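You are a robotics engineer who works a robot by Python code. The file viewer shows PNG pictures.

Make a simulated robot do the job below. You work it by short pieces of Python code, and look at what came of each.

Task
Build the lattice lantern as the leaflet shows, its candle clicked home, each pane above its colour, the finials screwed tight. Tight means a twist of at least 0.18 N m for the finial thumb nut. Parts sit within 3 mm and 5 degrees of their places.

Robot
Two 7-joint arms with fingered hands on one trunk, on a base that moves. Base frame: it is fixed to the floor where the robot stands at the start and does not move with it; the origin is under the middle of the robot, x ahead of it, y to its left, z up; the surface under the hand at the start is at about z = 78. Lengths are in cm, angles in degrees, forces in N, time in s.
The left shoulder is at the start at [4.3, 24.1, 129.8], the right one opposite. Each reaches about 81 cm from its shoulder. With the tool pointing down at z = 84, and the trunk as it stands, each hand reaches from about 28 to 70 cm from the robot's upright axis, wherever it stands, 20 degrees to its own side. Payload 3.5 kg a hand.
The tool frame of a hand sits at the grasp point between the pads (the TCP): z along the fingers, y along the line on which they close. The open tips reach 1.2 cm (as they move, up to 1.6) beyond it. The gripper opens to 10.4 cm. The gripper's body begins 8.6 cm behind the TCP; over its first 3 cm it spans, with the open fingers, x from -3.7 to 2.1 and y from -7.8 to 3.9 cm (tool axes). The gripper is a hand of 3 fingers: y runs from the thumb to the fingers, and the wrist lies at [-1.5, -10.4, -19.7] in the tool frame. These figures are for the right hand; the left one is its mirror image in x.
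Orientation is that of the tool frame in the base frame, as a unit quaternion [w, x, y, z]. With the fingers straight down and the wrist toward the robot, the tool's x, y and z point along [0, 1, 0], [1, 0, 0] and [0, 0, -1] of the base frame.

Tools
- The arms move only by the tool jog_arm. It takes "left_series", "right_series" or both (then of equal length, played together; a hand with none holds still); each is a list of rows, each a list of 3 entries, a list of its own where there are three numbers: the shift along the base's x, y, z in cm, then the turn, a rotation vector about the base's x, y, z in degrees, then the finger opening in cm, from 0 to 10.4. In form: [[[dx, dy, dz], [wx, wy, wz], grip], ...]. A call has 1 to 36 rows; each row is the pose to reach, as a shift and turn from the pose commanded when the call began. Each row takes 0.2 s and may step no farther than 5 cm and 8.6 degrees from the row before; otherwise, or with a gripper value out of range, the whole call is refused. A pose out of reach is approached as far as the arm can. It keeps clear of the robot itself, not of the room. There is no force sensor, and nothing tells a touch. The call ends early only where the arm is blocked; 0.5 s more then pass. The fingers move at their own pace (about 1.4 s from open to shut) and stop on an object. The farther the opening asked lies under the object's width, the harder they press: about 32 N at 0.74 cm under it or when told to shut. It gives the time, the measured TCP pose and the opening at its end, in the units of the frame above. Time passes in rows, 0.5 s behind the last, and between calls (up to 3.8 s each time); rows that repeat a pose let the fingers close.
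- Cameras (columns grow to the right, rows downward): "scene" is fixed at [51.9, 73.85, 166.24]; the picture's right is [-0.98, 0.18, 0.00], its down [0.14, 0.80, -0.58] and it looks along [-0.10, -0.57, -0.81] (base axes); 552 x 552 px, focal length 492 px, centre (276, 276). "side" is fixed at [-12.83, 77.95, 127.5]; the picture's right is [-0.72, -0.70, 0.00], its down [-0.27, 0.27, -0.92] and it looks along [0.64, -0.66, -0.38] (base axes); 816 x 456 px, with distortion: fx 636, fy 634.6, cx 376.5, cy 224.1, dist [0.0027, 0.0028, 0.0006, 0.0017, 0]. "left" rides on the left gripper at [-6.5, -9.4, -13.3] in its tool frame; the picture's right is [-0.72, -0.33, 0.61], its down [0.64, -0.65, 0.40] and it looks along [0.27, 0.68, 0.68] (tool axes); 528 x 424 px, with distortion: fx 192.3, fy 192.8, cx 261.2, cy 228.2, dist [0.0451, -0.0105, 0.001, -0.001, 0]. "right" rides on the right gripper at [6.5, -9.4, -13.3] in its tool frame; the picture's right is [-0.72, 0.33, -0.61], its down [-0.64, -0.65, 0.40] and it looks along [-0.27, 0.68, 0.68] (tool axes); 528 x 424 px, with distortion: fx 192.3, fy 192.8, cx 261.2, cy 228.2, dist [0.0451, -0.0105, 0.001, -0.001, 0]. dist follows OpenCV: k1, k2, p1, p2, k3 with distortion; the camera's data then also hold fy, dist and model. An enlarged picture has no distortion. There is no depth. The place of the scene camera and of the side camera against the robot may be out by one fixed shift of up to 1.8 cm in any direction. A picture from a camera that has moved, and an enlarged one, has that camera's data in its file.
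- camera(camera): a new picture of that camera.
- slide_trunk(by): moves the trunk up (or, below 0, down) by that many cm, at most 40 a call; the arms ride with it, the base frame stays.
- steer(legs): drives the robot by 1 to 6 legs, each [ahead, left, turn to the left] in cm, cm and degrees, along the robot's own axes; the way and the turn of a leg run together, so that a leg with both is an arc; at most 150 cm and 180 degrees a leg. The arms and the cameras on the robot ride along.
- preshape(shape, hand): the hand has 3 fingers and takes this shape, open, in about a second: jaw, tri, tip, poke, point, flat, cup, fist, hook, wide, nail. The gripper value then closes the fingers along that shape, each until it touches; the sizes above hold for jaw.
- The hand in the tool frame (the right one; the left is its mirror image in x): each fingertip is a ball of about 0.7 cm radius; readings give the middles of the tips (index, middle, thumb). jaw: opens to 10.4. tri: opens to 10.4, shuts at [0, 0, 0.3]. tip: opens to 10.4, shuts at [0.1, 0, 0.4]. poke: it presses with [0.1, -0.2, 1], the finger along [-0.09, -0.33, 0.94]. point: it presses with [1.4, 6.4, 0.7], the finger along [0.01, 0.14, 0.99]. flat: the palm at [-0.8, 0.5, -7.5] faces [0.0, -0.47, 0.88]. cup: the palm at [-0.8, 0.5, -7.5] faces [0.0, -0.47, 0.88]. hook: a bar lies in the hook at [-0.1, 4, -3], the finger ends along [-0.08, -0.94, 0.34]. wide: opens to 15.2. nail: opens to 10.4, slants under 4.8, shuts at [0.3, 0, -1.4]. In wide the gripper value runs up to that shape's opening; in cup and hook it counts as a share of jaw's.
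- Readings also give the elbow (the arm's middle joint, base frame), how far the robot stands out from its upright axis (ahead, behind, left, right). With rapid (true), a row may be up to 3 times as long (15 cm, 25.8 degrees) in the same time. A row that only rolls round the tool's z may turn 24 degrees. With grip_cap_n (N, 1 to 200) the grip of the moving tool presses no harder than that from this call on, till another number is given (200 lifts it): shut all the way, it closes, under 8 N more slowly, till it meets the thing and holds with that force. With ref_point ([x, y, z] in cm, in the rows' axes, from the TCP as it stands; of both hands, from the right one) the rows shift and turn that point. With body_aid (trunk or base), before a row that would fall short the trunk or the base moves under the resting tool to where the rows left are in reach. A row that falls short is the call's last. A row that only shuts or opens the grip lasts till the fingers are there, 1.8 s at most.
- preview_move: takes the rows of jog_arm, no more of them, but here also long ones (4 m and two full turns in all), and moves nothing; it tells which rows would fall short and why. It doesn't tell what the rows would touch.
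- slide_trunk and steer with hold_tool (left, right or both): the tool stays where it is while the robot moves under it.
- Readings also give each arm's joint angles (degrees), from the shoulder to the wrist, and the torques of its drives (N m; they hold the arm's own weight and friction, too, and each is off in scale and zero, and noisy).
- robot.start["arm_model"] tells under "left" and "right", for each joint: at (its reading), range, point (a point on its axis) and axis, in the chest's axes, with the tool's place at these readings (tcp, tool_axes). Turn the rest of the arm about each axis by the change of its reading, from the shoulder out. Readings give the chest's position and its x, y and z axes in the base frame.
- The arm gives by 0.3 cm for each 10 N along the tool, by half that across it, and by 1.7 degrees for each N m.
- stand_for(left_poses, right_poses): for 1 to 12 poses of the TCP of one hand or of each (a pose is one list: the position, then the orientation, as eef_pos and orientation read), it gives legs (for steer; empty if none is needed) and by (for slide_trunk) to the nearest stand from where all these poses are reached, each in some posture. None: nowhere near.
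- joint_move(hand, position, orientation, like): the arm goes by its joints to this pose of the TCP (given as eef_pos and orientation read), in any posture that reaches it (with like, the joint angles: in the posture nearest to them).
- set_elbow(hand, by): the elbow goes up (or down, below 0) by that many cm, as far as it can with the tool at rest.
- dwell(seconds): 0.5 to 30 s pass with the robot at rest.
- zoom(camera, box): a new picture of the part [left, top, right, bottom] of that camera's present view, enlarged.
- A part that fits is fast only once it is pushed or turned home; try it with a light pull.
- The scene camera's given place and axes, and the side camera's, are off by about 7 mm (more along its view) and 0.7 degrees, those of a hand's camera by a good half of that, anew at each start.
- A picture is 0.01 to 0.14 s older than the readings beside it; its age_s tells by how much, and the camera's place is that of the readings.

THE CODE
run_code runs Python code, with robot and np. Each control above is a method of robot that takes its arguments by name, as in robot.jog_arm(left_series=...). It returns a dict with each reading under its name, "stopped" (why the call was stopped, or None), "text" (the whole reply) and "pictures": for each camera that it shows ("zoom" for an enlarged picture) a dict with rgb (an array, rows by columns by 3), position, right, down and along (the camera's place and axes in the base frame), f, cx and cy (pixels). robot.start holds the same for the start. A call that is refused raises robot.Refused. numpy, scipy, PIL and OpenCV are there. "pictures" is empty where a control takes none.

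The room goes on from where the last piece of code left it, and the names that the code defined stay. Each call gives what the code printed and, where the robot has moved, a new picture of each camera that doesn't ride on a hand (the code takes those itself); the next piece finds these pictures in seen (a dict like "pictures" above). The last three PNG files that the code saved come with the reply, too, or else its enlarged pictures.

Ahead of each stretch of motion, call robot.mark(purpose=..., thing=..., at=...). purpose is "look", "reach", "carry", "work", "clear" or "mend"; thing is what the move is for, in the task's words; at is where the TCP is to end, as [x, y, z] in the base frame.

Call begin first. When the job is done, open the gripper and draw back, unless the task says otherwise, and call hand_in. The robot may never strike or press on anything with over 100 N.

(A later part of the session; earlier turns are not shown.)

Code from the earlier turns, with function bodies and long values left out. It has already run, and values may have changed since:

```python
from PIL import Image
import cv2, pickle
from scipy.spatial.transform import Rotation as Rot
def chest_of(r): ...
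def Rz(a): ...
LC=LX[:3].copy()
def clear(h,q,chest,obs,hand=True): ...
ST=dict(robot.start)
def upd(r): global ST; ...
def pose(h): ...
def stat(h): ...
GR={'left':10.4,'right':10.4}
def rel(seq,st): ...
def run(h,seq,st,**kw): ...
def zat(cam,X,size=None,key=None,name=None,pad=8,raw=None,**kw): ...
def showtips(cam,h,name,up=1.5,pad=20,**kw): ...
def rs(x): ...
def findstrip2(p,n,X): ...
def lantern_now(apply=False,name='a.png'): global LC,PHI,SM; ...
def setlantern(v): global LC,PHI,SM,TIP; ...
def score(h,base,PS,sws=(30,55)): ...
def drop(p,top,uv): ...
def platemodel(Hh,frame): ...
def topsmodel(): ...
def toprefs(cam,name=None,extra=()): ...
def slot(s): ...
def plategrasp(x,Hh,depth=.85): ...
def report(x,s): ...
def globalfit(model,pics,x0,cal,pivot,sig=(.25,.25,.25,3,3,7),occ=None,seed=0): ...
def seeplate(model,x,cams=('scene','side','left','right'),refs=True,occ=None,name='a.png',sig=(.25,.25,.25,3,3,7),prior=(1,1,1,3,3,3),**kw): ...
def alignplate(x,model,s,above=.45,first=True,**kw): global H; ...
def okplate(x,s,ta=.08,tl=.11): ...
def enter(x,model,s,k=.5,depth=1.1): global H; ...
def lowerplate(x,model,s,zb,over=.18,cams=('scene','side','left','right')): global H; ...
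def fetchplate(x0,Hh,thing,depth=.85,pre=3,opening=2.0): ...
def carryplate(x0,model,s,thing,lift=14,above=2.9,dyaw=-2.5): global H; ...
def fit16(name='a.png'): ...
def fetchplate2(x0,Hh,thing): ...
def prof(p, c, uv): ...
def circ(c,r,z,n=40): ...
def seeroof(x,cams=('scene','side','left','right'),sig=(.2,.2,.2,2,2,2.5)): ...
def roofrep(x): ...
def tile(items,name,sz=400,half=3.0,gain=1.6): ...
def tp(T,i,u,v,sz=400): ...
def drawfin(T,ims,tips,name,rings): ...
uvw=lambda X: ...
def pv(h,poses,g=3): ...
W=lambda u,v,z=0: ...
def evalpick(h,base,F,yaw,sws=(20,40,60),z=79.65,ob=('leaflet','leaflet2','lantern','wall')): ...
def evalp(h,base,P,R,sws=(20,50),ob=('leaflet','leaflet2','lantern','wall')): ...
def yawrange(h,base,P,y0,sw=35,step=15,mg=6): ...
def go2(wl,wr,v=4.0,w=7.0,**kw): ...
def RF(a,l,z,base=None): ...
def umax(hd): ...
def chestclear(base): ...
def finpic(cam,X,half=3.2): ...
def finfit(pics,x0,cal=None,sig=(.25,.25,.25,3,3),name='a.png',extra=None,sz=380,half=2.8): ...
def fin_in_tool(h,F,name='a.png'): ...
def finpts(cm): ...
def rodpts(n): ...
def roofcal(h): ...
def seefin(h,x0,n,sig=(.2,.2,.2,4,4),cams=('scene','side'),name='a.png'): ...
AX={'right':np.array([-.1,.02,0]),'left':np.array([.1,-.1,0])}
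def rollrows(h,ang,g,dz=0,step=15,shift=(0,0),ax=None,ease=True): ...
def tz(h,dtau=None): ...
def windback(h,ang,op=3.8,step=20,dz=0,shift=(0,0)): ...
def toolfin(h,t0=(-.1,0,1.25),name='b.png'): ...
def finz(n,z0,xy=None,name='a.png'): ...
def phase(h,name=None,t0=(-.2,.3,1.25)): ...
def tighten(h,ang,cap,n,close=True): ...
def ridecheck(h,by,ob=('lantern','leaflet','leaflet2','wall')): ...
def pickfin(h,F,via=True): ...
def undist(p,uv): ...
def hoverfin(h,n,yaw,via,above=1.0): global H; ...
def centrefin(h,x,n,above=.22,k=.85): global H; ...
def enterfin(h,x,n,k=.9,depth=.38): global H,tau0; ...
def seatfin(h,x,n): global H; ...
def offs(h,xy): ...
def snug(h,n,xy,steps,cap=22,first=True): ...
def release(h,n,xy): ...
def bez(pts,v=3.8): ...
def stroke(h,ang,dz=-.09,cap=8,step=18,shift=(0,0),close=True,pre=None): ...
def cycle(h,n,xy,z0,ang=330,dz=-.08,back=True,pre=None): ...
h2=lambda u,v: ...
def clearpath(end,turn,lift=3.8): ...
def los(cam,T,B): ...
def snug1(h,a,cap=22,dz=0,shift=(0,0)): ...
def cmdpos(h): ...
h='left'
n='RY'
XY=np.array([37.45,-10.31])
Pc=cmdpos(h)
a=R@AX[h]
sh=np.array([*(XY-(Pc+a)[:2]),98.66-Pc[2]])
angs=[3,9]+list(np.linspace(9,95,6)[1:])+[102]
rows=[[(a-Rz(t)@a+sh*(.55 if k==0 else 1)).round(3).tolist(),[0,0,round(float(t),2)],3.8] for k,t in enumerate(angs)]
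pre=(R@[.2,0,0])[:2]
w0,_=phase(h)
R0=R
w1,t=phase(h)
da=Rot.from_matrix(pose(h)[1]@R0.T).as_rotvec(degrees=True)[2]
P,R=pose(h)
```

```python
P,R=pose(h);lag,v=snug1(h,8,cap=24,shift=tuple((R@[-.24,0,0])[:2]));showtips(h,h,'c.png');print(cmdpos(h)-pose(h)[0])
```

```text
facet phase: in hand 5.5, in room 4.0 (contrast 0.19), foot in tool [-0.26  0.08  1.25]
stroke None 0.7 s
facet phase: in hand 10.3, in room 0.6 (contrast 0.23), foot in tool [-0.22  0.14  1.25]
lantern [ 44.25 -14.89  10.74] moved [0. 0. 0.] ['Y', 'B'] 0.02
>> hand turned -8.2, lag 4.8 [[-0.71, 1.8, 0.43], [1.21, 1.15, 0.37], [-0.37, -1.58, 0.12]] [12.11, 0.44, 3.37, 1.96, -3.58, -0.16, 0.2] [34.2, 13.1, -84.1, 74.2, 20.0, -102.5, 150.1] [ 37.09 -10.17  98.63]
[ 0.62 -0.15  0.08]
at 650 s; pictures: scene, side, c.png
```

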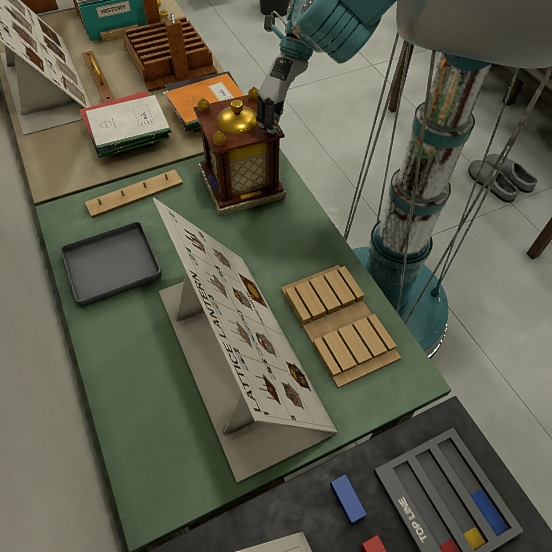

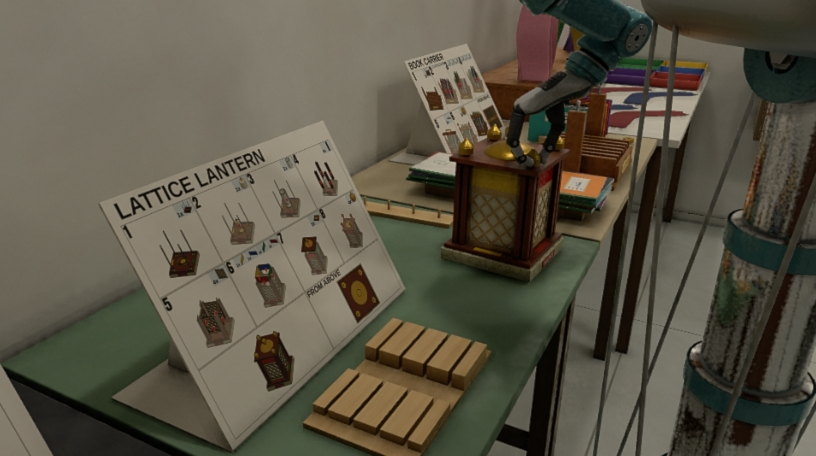

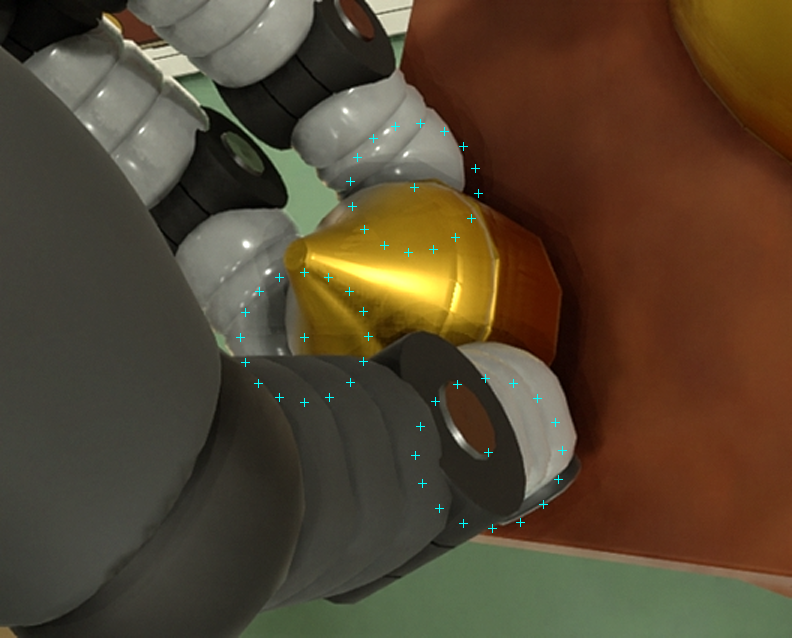

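```python
release(h,n,XY);showtips(h,h,'c.png')
```

```text
left t 651.1 P [ 37.74 -10.41  98.71] yaw 50.01 ztilt [-0.04 -0.11] w 3.89 elbow [31.99, 8.01, 130.0] 
   q [34.4, 13.3, -84.2, 74.3, 19.5, -101.8, 149.9] tau [7.07, -1.11, 2.47, 3.2, -0.42, -0.46, 0.04] 
   tips [[-0.58, 2.61, 0.39], [1.11, 2.69, 0.26], [-0.06, -2.71, 0.3]] chest [1.03, -6.47, 154.78] base [0.55, -6.6, -31.0]
load [ 5.04  1.55  0.9  -1.24 -3.16  0.3   0.16] wrench on tool [-10.59   2.49   0.24   0.04   0.49   0.63]
facet phase: in hand 9.2, in room 29.2 (contrast 0.24), foot in tool [0.31 0.03 1.26]
finial [ 37.43 -10.29  97.42  -0.    -0.02] score 0.069
lantern [ 44.25 -14.89  10.73] moved [ 0.    0.   -0.01] ['Y', 'B'] 0.02
at 651 s; pictures: scene, side, a.png, c.png
```

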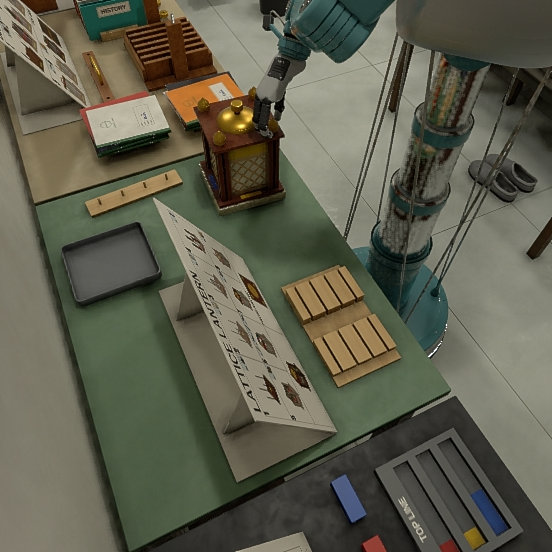

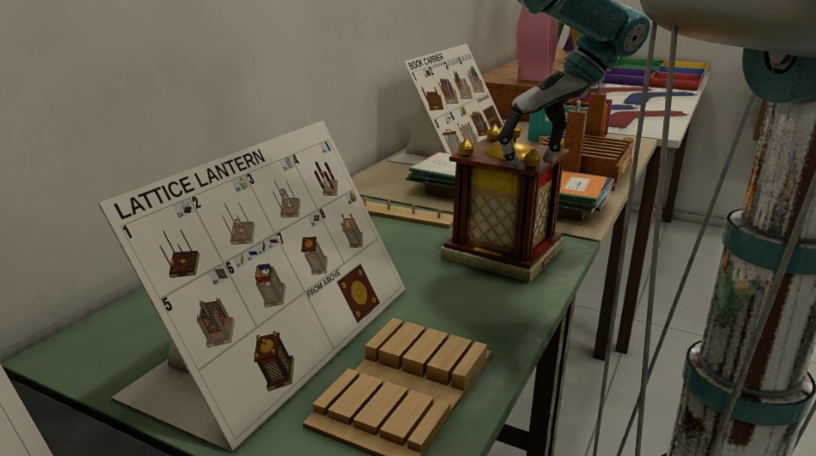

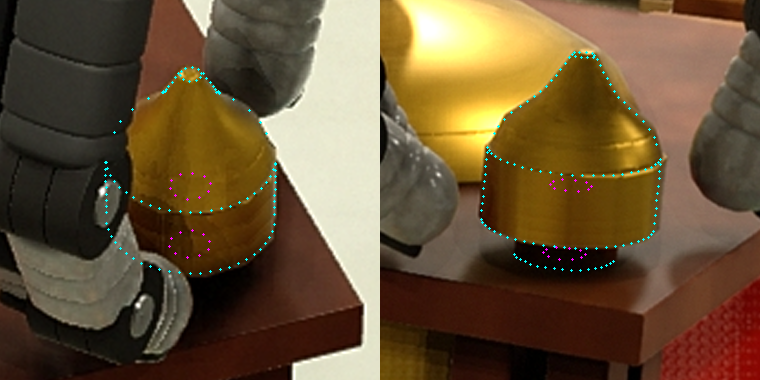

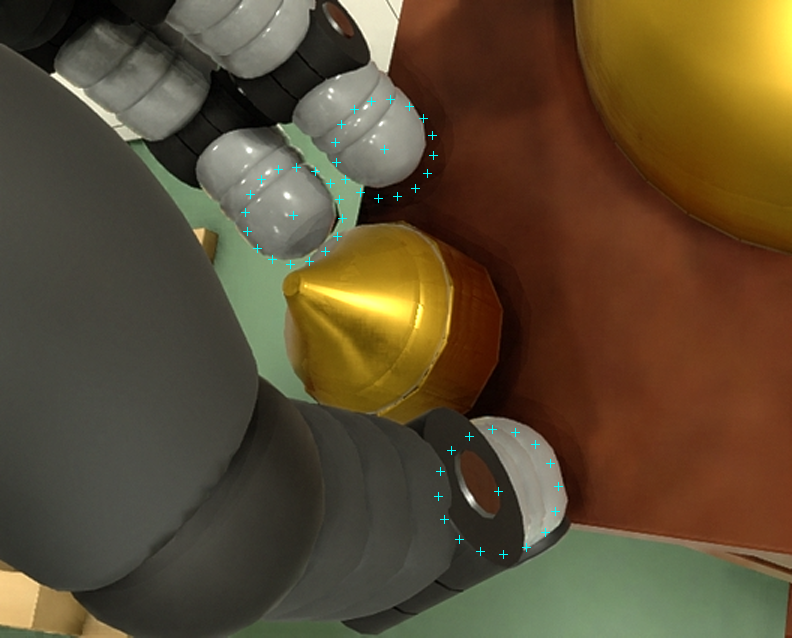

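```python
h='left';P,R=pose(h);end=RF(25,24,112)
pts,s=bez([P,P+[0,0,8],P+[0,0,13],end],v=3.4);k0=next(i for i,p in enumerate(pts) if p[2]>P[2]+3.8);nn=len(pts)-k0
seq=[(p,Rz(-40*max(0,(i-k0+1)/nn))@R,3.8 if i<k0+1 else 8.0) for i,p in enumerate(pts)];rows=rel(seq,(P,R));print(rows)
t=robot.preview_move(left_series=rows)['text'];print(t)
if t.startswith('every'):
    robot.mark(purpose='clear',thing='finial',at=end.tolist())
    r=run(h,seq,(P,R));stat(h);stat('right');lantern_now(name=None)
    for n in['YB','BG','GR','RY']:
        print(n,end=' ');finz(n,97.42,name='f_%s.png'%n)
    Image.fromarray(np.vstack([np.hstack([np.array(Image.open('f_%s.png'%n).convert('RGB')) for n in row]) for row in(['YB','BG'],['GR','RY'])])).save('a.png')
    zat('scene',LC+[0,0,8],size=150,name='b.png',up=2);zat('side',LC+[0,0,8],size=260,name='c.png',up=2)
```

```text
[[[-0.003, 0.011, 2.267], [0.0, 0.0, 0.0], 3.8], [[-0.056, 0.19, 5.498], [0.0, 0.0, -5.714], 3.8], [[-0.283, 0.958, 8.622], [-0.0, -0.0, -11.429], 8.0], [[-0.851, 2.879, 11.121], [0.0, 0.0, -17.143], 8.0], [[-1.676, 5.671, 12.499], [-0.0, -0.0, -22.857], 8.0], [[-2.576, 8.718, 13.104], [-0.0, -0.0, -28.571], 8.0], [[-3.171, 10.73, 13.262], [-0.0, 0.0, -34.286], 8.0], [[-3.4, 11.506, 13.29], [0.0, -0.0, -40.0], 8.0]]
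every row is in reach
left fingertips at the last pose, as now bent (base frame): [[36.9, 1.1, 111.6], [36.7, 2.7, 111.7], [31.6, 0.6, 111.7]]
left t 653.1 P [ 34.16   1.02 111.97] yaw 9.98 ztilt [ 0.18 -0.15] w 7.93 elbow [38.42, 22.95, 139.02] 
   q [46.3, 48.3, -107.1, 134.8, 7.7, -107.3, 135.9] tau [5.06, 3.95, 2.6, 3.29, -0.5, -0.34, -0.02] 
   tips [[-0.63, 4.7, 0.33], [1.11, 4.7, 0.34], [0.03, -4.76, 0.28]] chest [1.03, -6.47, 154.8] base [0.55, -6.6, -31.0]
right t 653.1 P [ -2.09 -46.73 107.78] yaw -115.07 ztilt [ 0.22 -0.05] w 3.92 elbow [-24.53, -24.78, 128.57] 
   q [-34.3, 8.5, -1.0, 128.4, 149.4, 92.9, -91.7] tau [-0.97, 1.25, 0.91, 3.95, -0.48, -0.05, 0.0] 
   tips [[0.54, 2.6, 0.4], [-1.12, 2.6, 0.4], [-0.04, -2.69, 0.29]] chest [1.03, -6.47, 154.8] base [0.55, -6.6, -31.0]
lantern [ 44.25 -14.89  10.74] moved [0. 0. 0.] ['Y', 'B'] 0.02
YB finial [48.85 -8.1  97.43  0.    0.04] score 0.076
BG finial [ 51.01 -19.56  97.43  -0.04   0.02] score 0.075
GR finial [ 39.62 -21.75  97.41  -0.02  -0.08] score 0.072
RY finial [ 37.45 -10.31  97.4   -0.01  -0.01] score 0.077
at 653 s; pictures: scene, side, a.png, b.png, c.png
```

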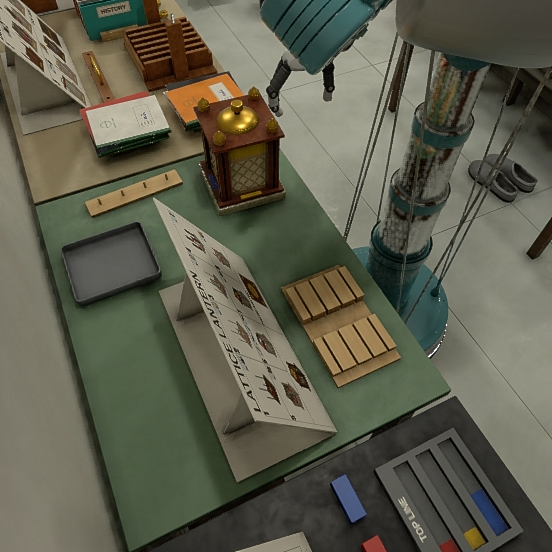

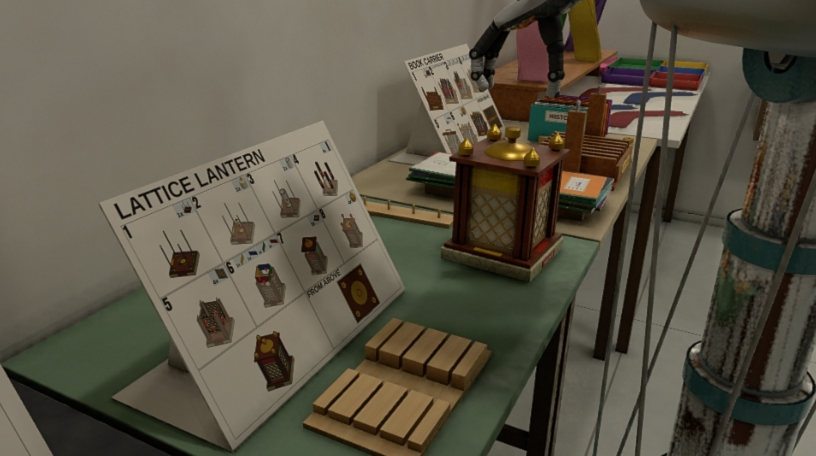

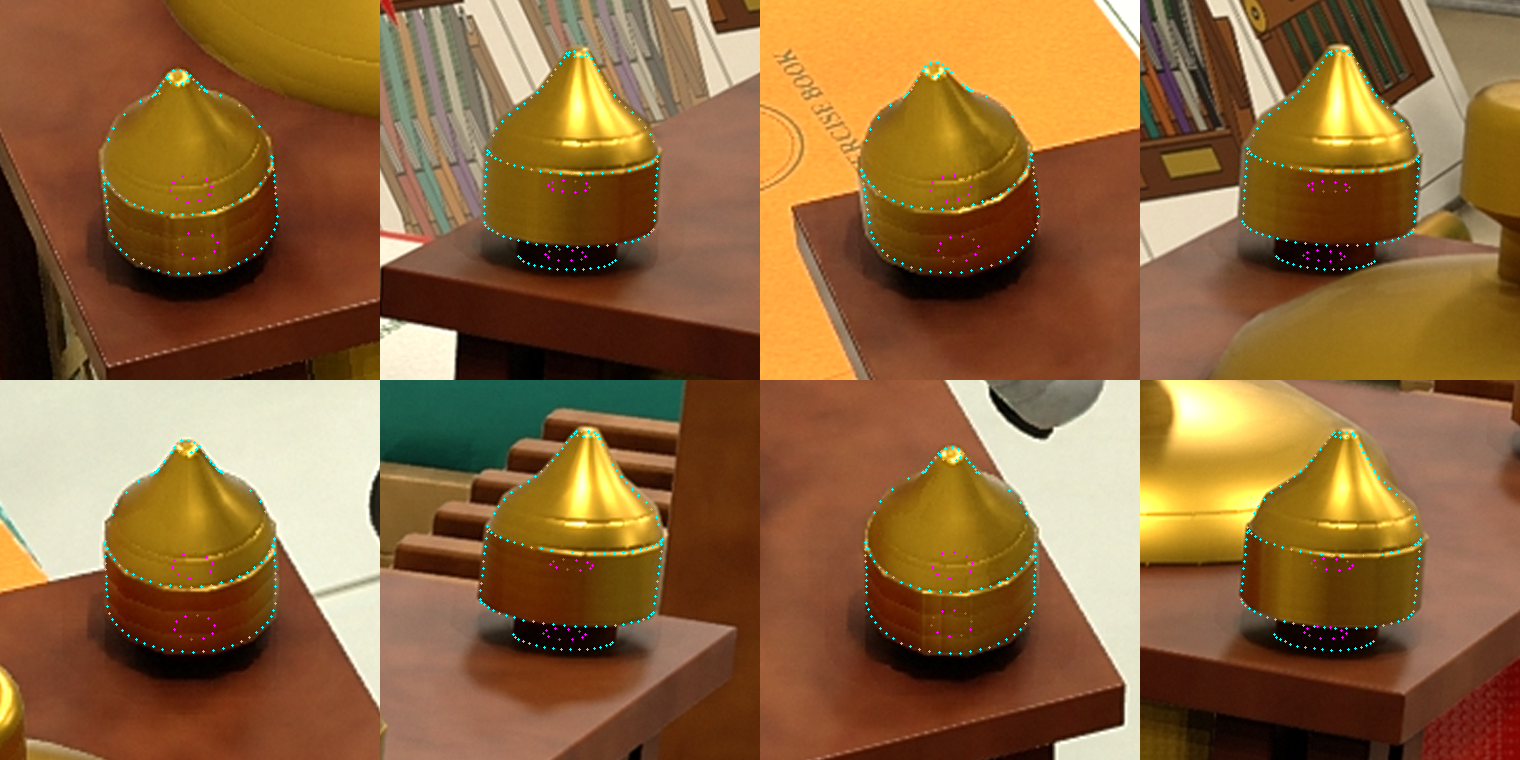

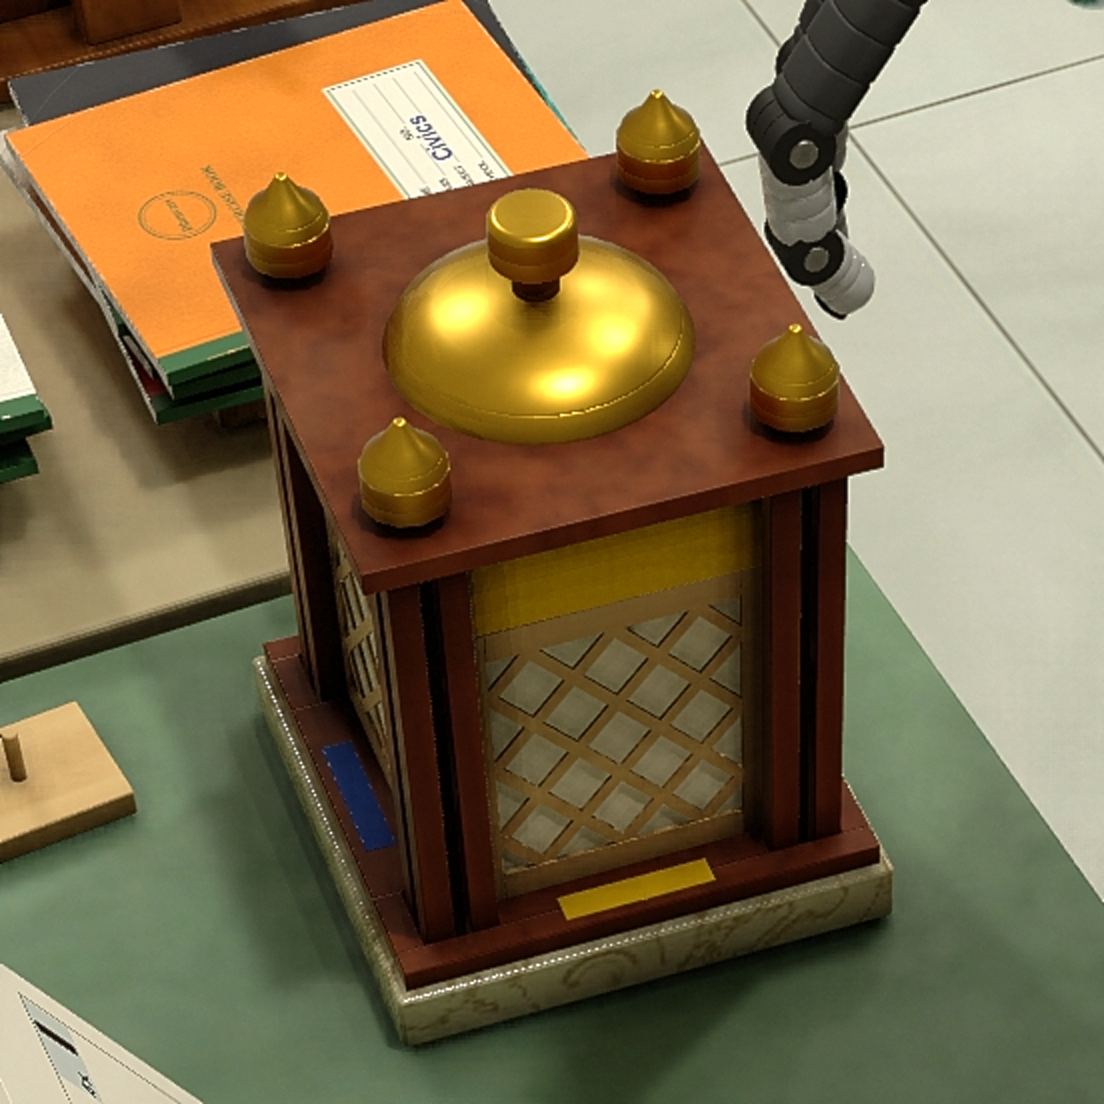

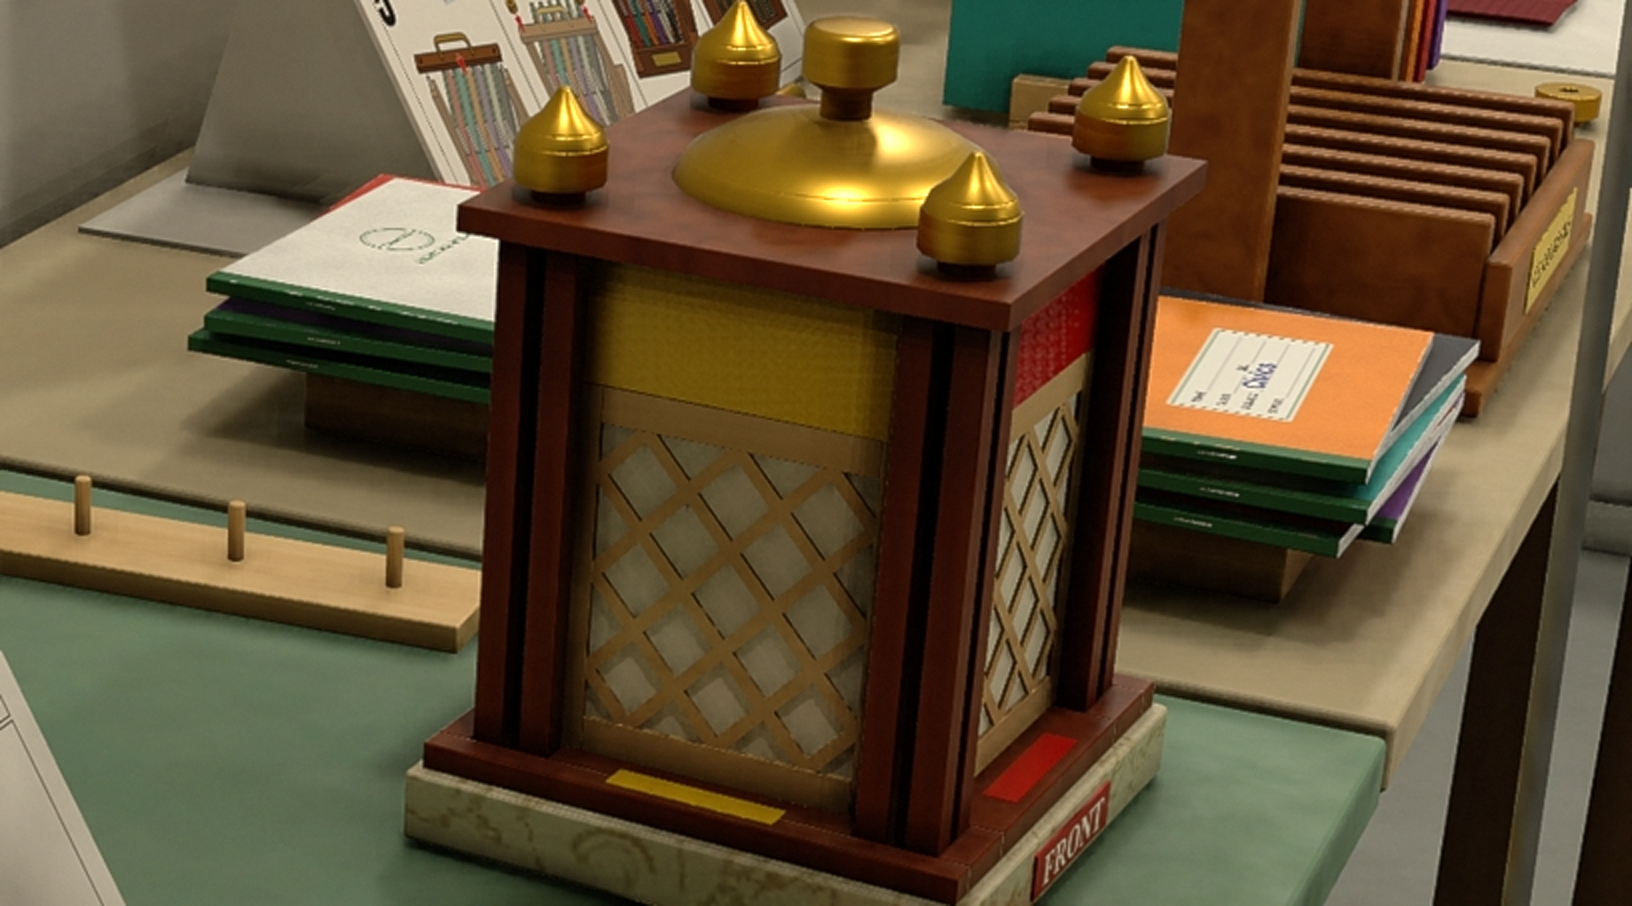

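```python
s0=robot.start['pictures'];
a0=np.asarray(s0['scene']['rgb']);a1=np.asarray(robot.camera(camera='scene')['pictures']['scene']['rgb'])
b0=np.asarray(s0['side']['rgb']);b1=np.asarray(robot.camera(camera='side')['pictures']['side']['rgb'])
def df(x,y):
    x=cv2.GaussianBlur(x.astype(np.float32),(0,0),1);y=cv2.GaussianBlur(y.astype(np.float32),(0,0),1);y=y*np.median(x/(y+1e-3));return np.clip(np.abs(x-y)*4,0,255).astype('uint8')
Image.fromarray(np.hstack([a0,a1,df(a0,a1)])).save('a.png');Image.fromarray(np.vstack([np.hstack([b0,b1]),np.hstack([df(b0,b1),b1*0])])).save('b.png')
c=robot.camera(camera='left')['pictures']['left'];Image.fromarray(np.asarray(c['rgb'])).resize((1056,848),Image.LANCZOS).save('c.png')
q=np.array(ST['left_joint angles']);print(clear('left',q,chest_of(ST),['lantern']),np.linalg.norm(pose('left')[0]-[37.45,-10.31,100.5]))
```

```text
{'lantern': 20.4} 16.45460118021704
at 653 s; pictures: a.png, b.png, c.png
```

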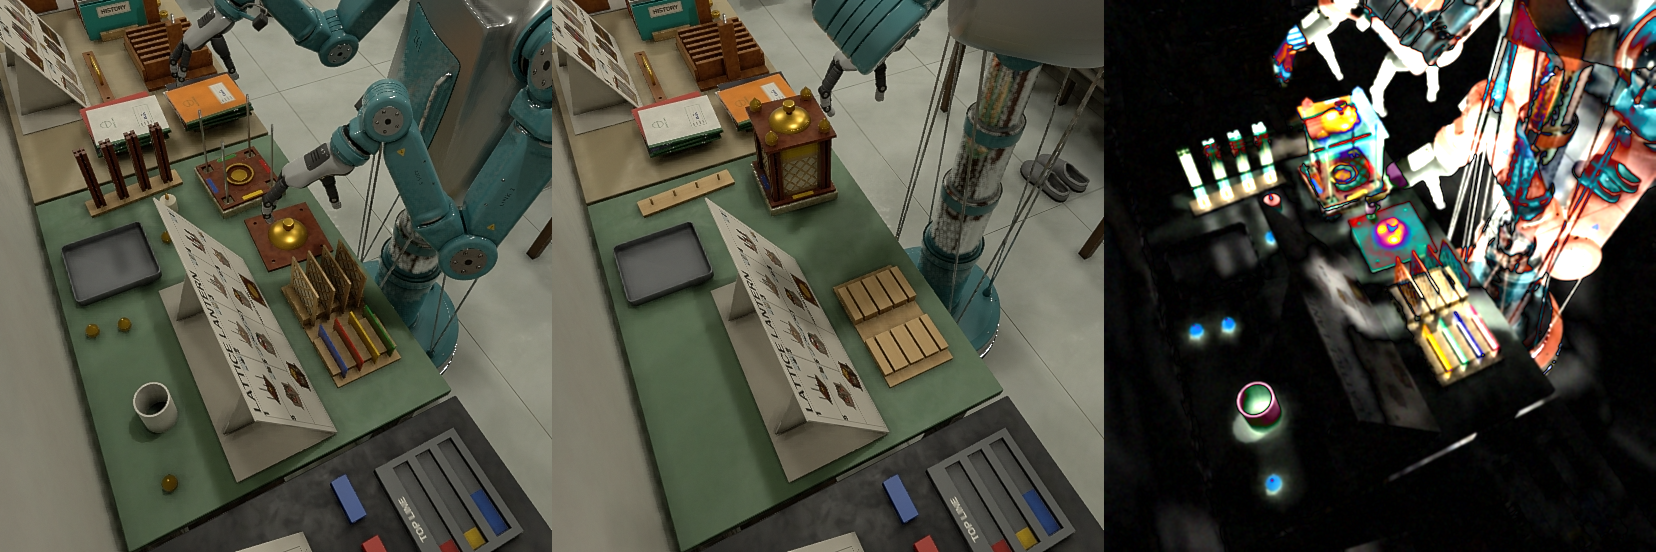

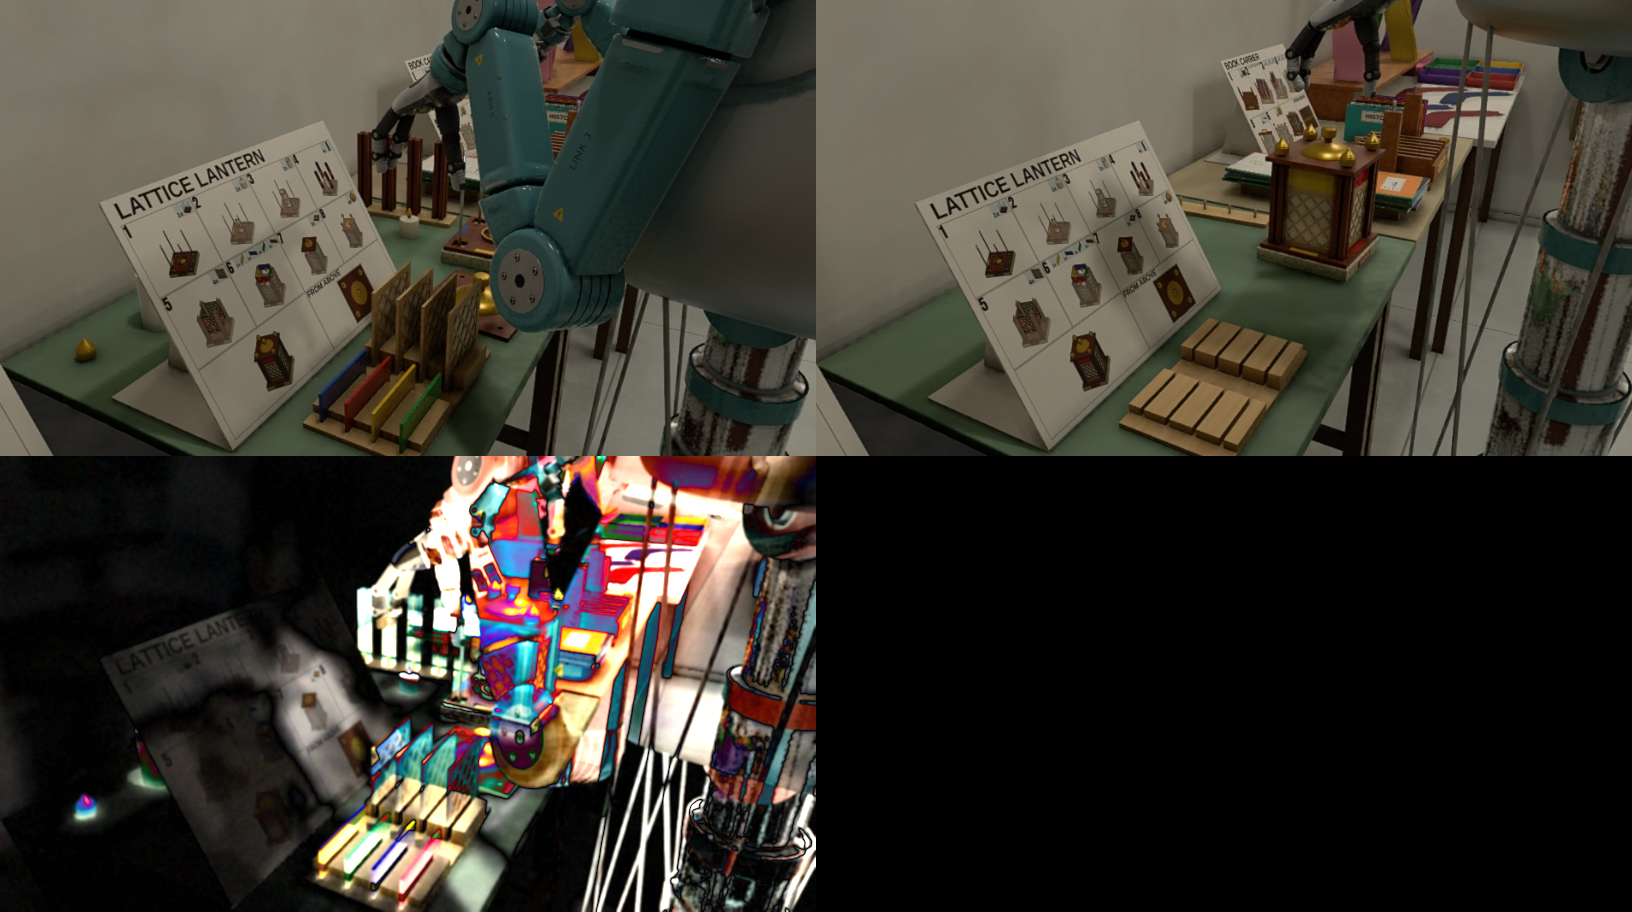

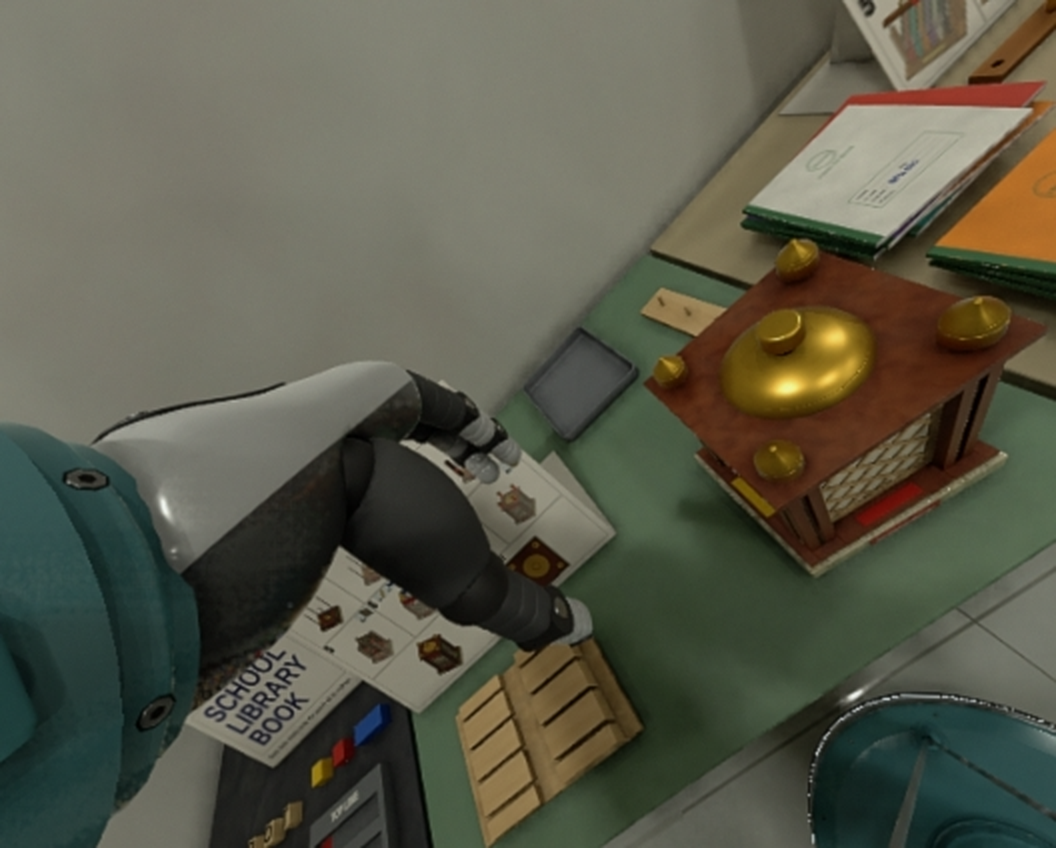

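Request:
hand_in()

```text
Handed in.
```

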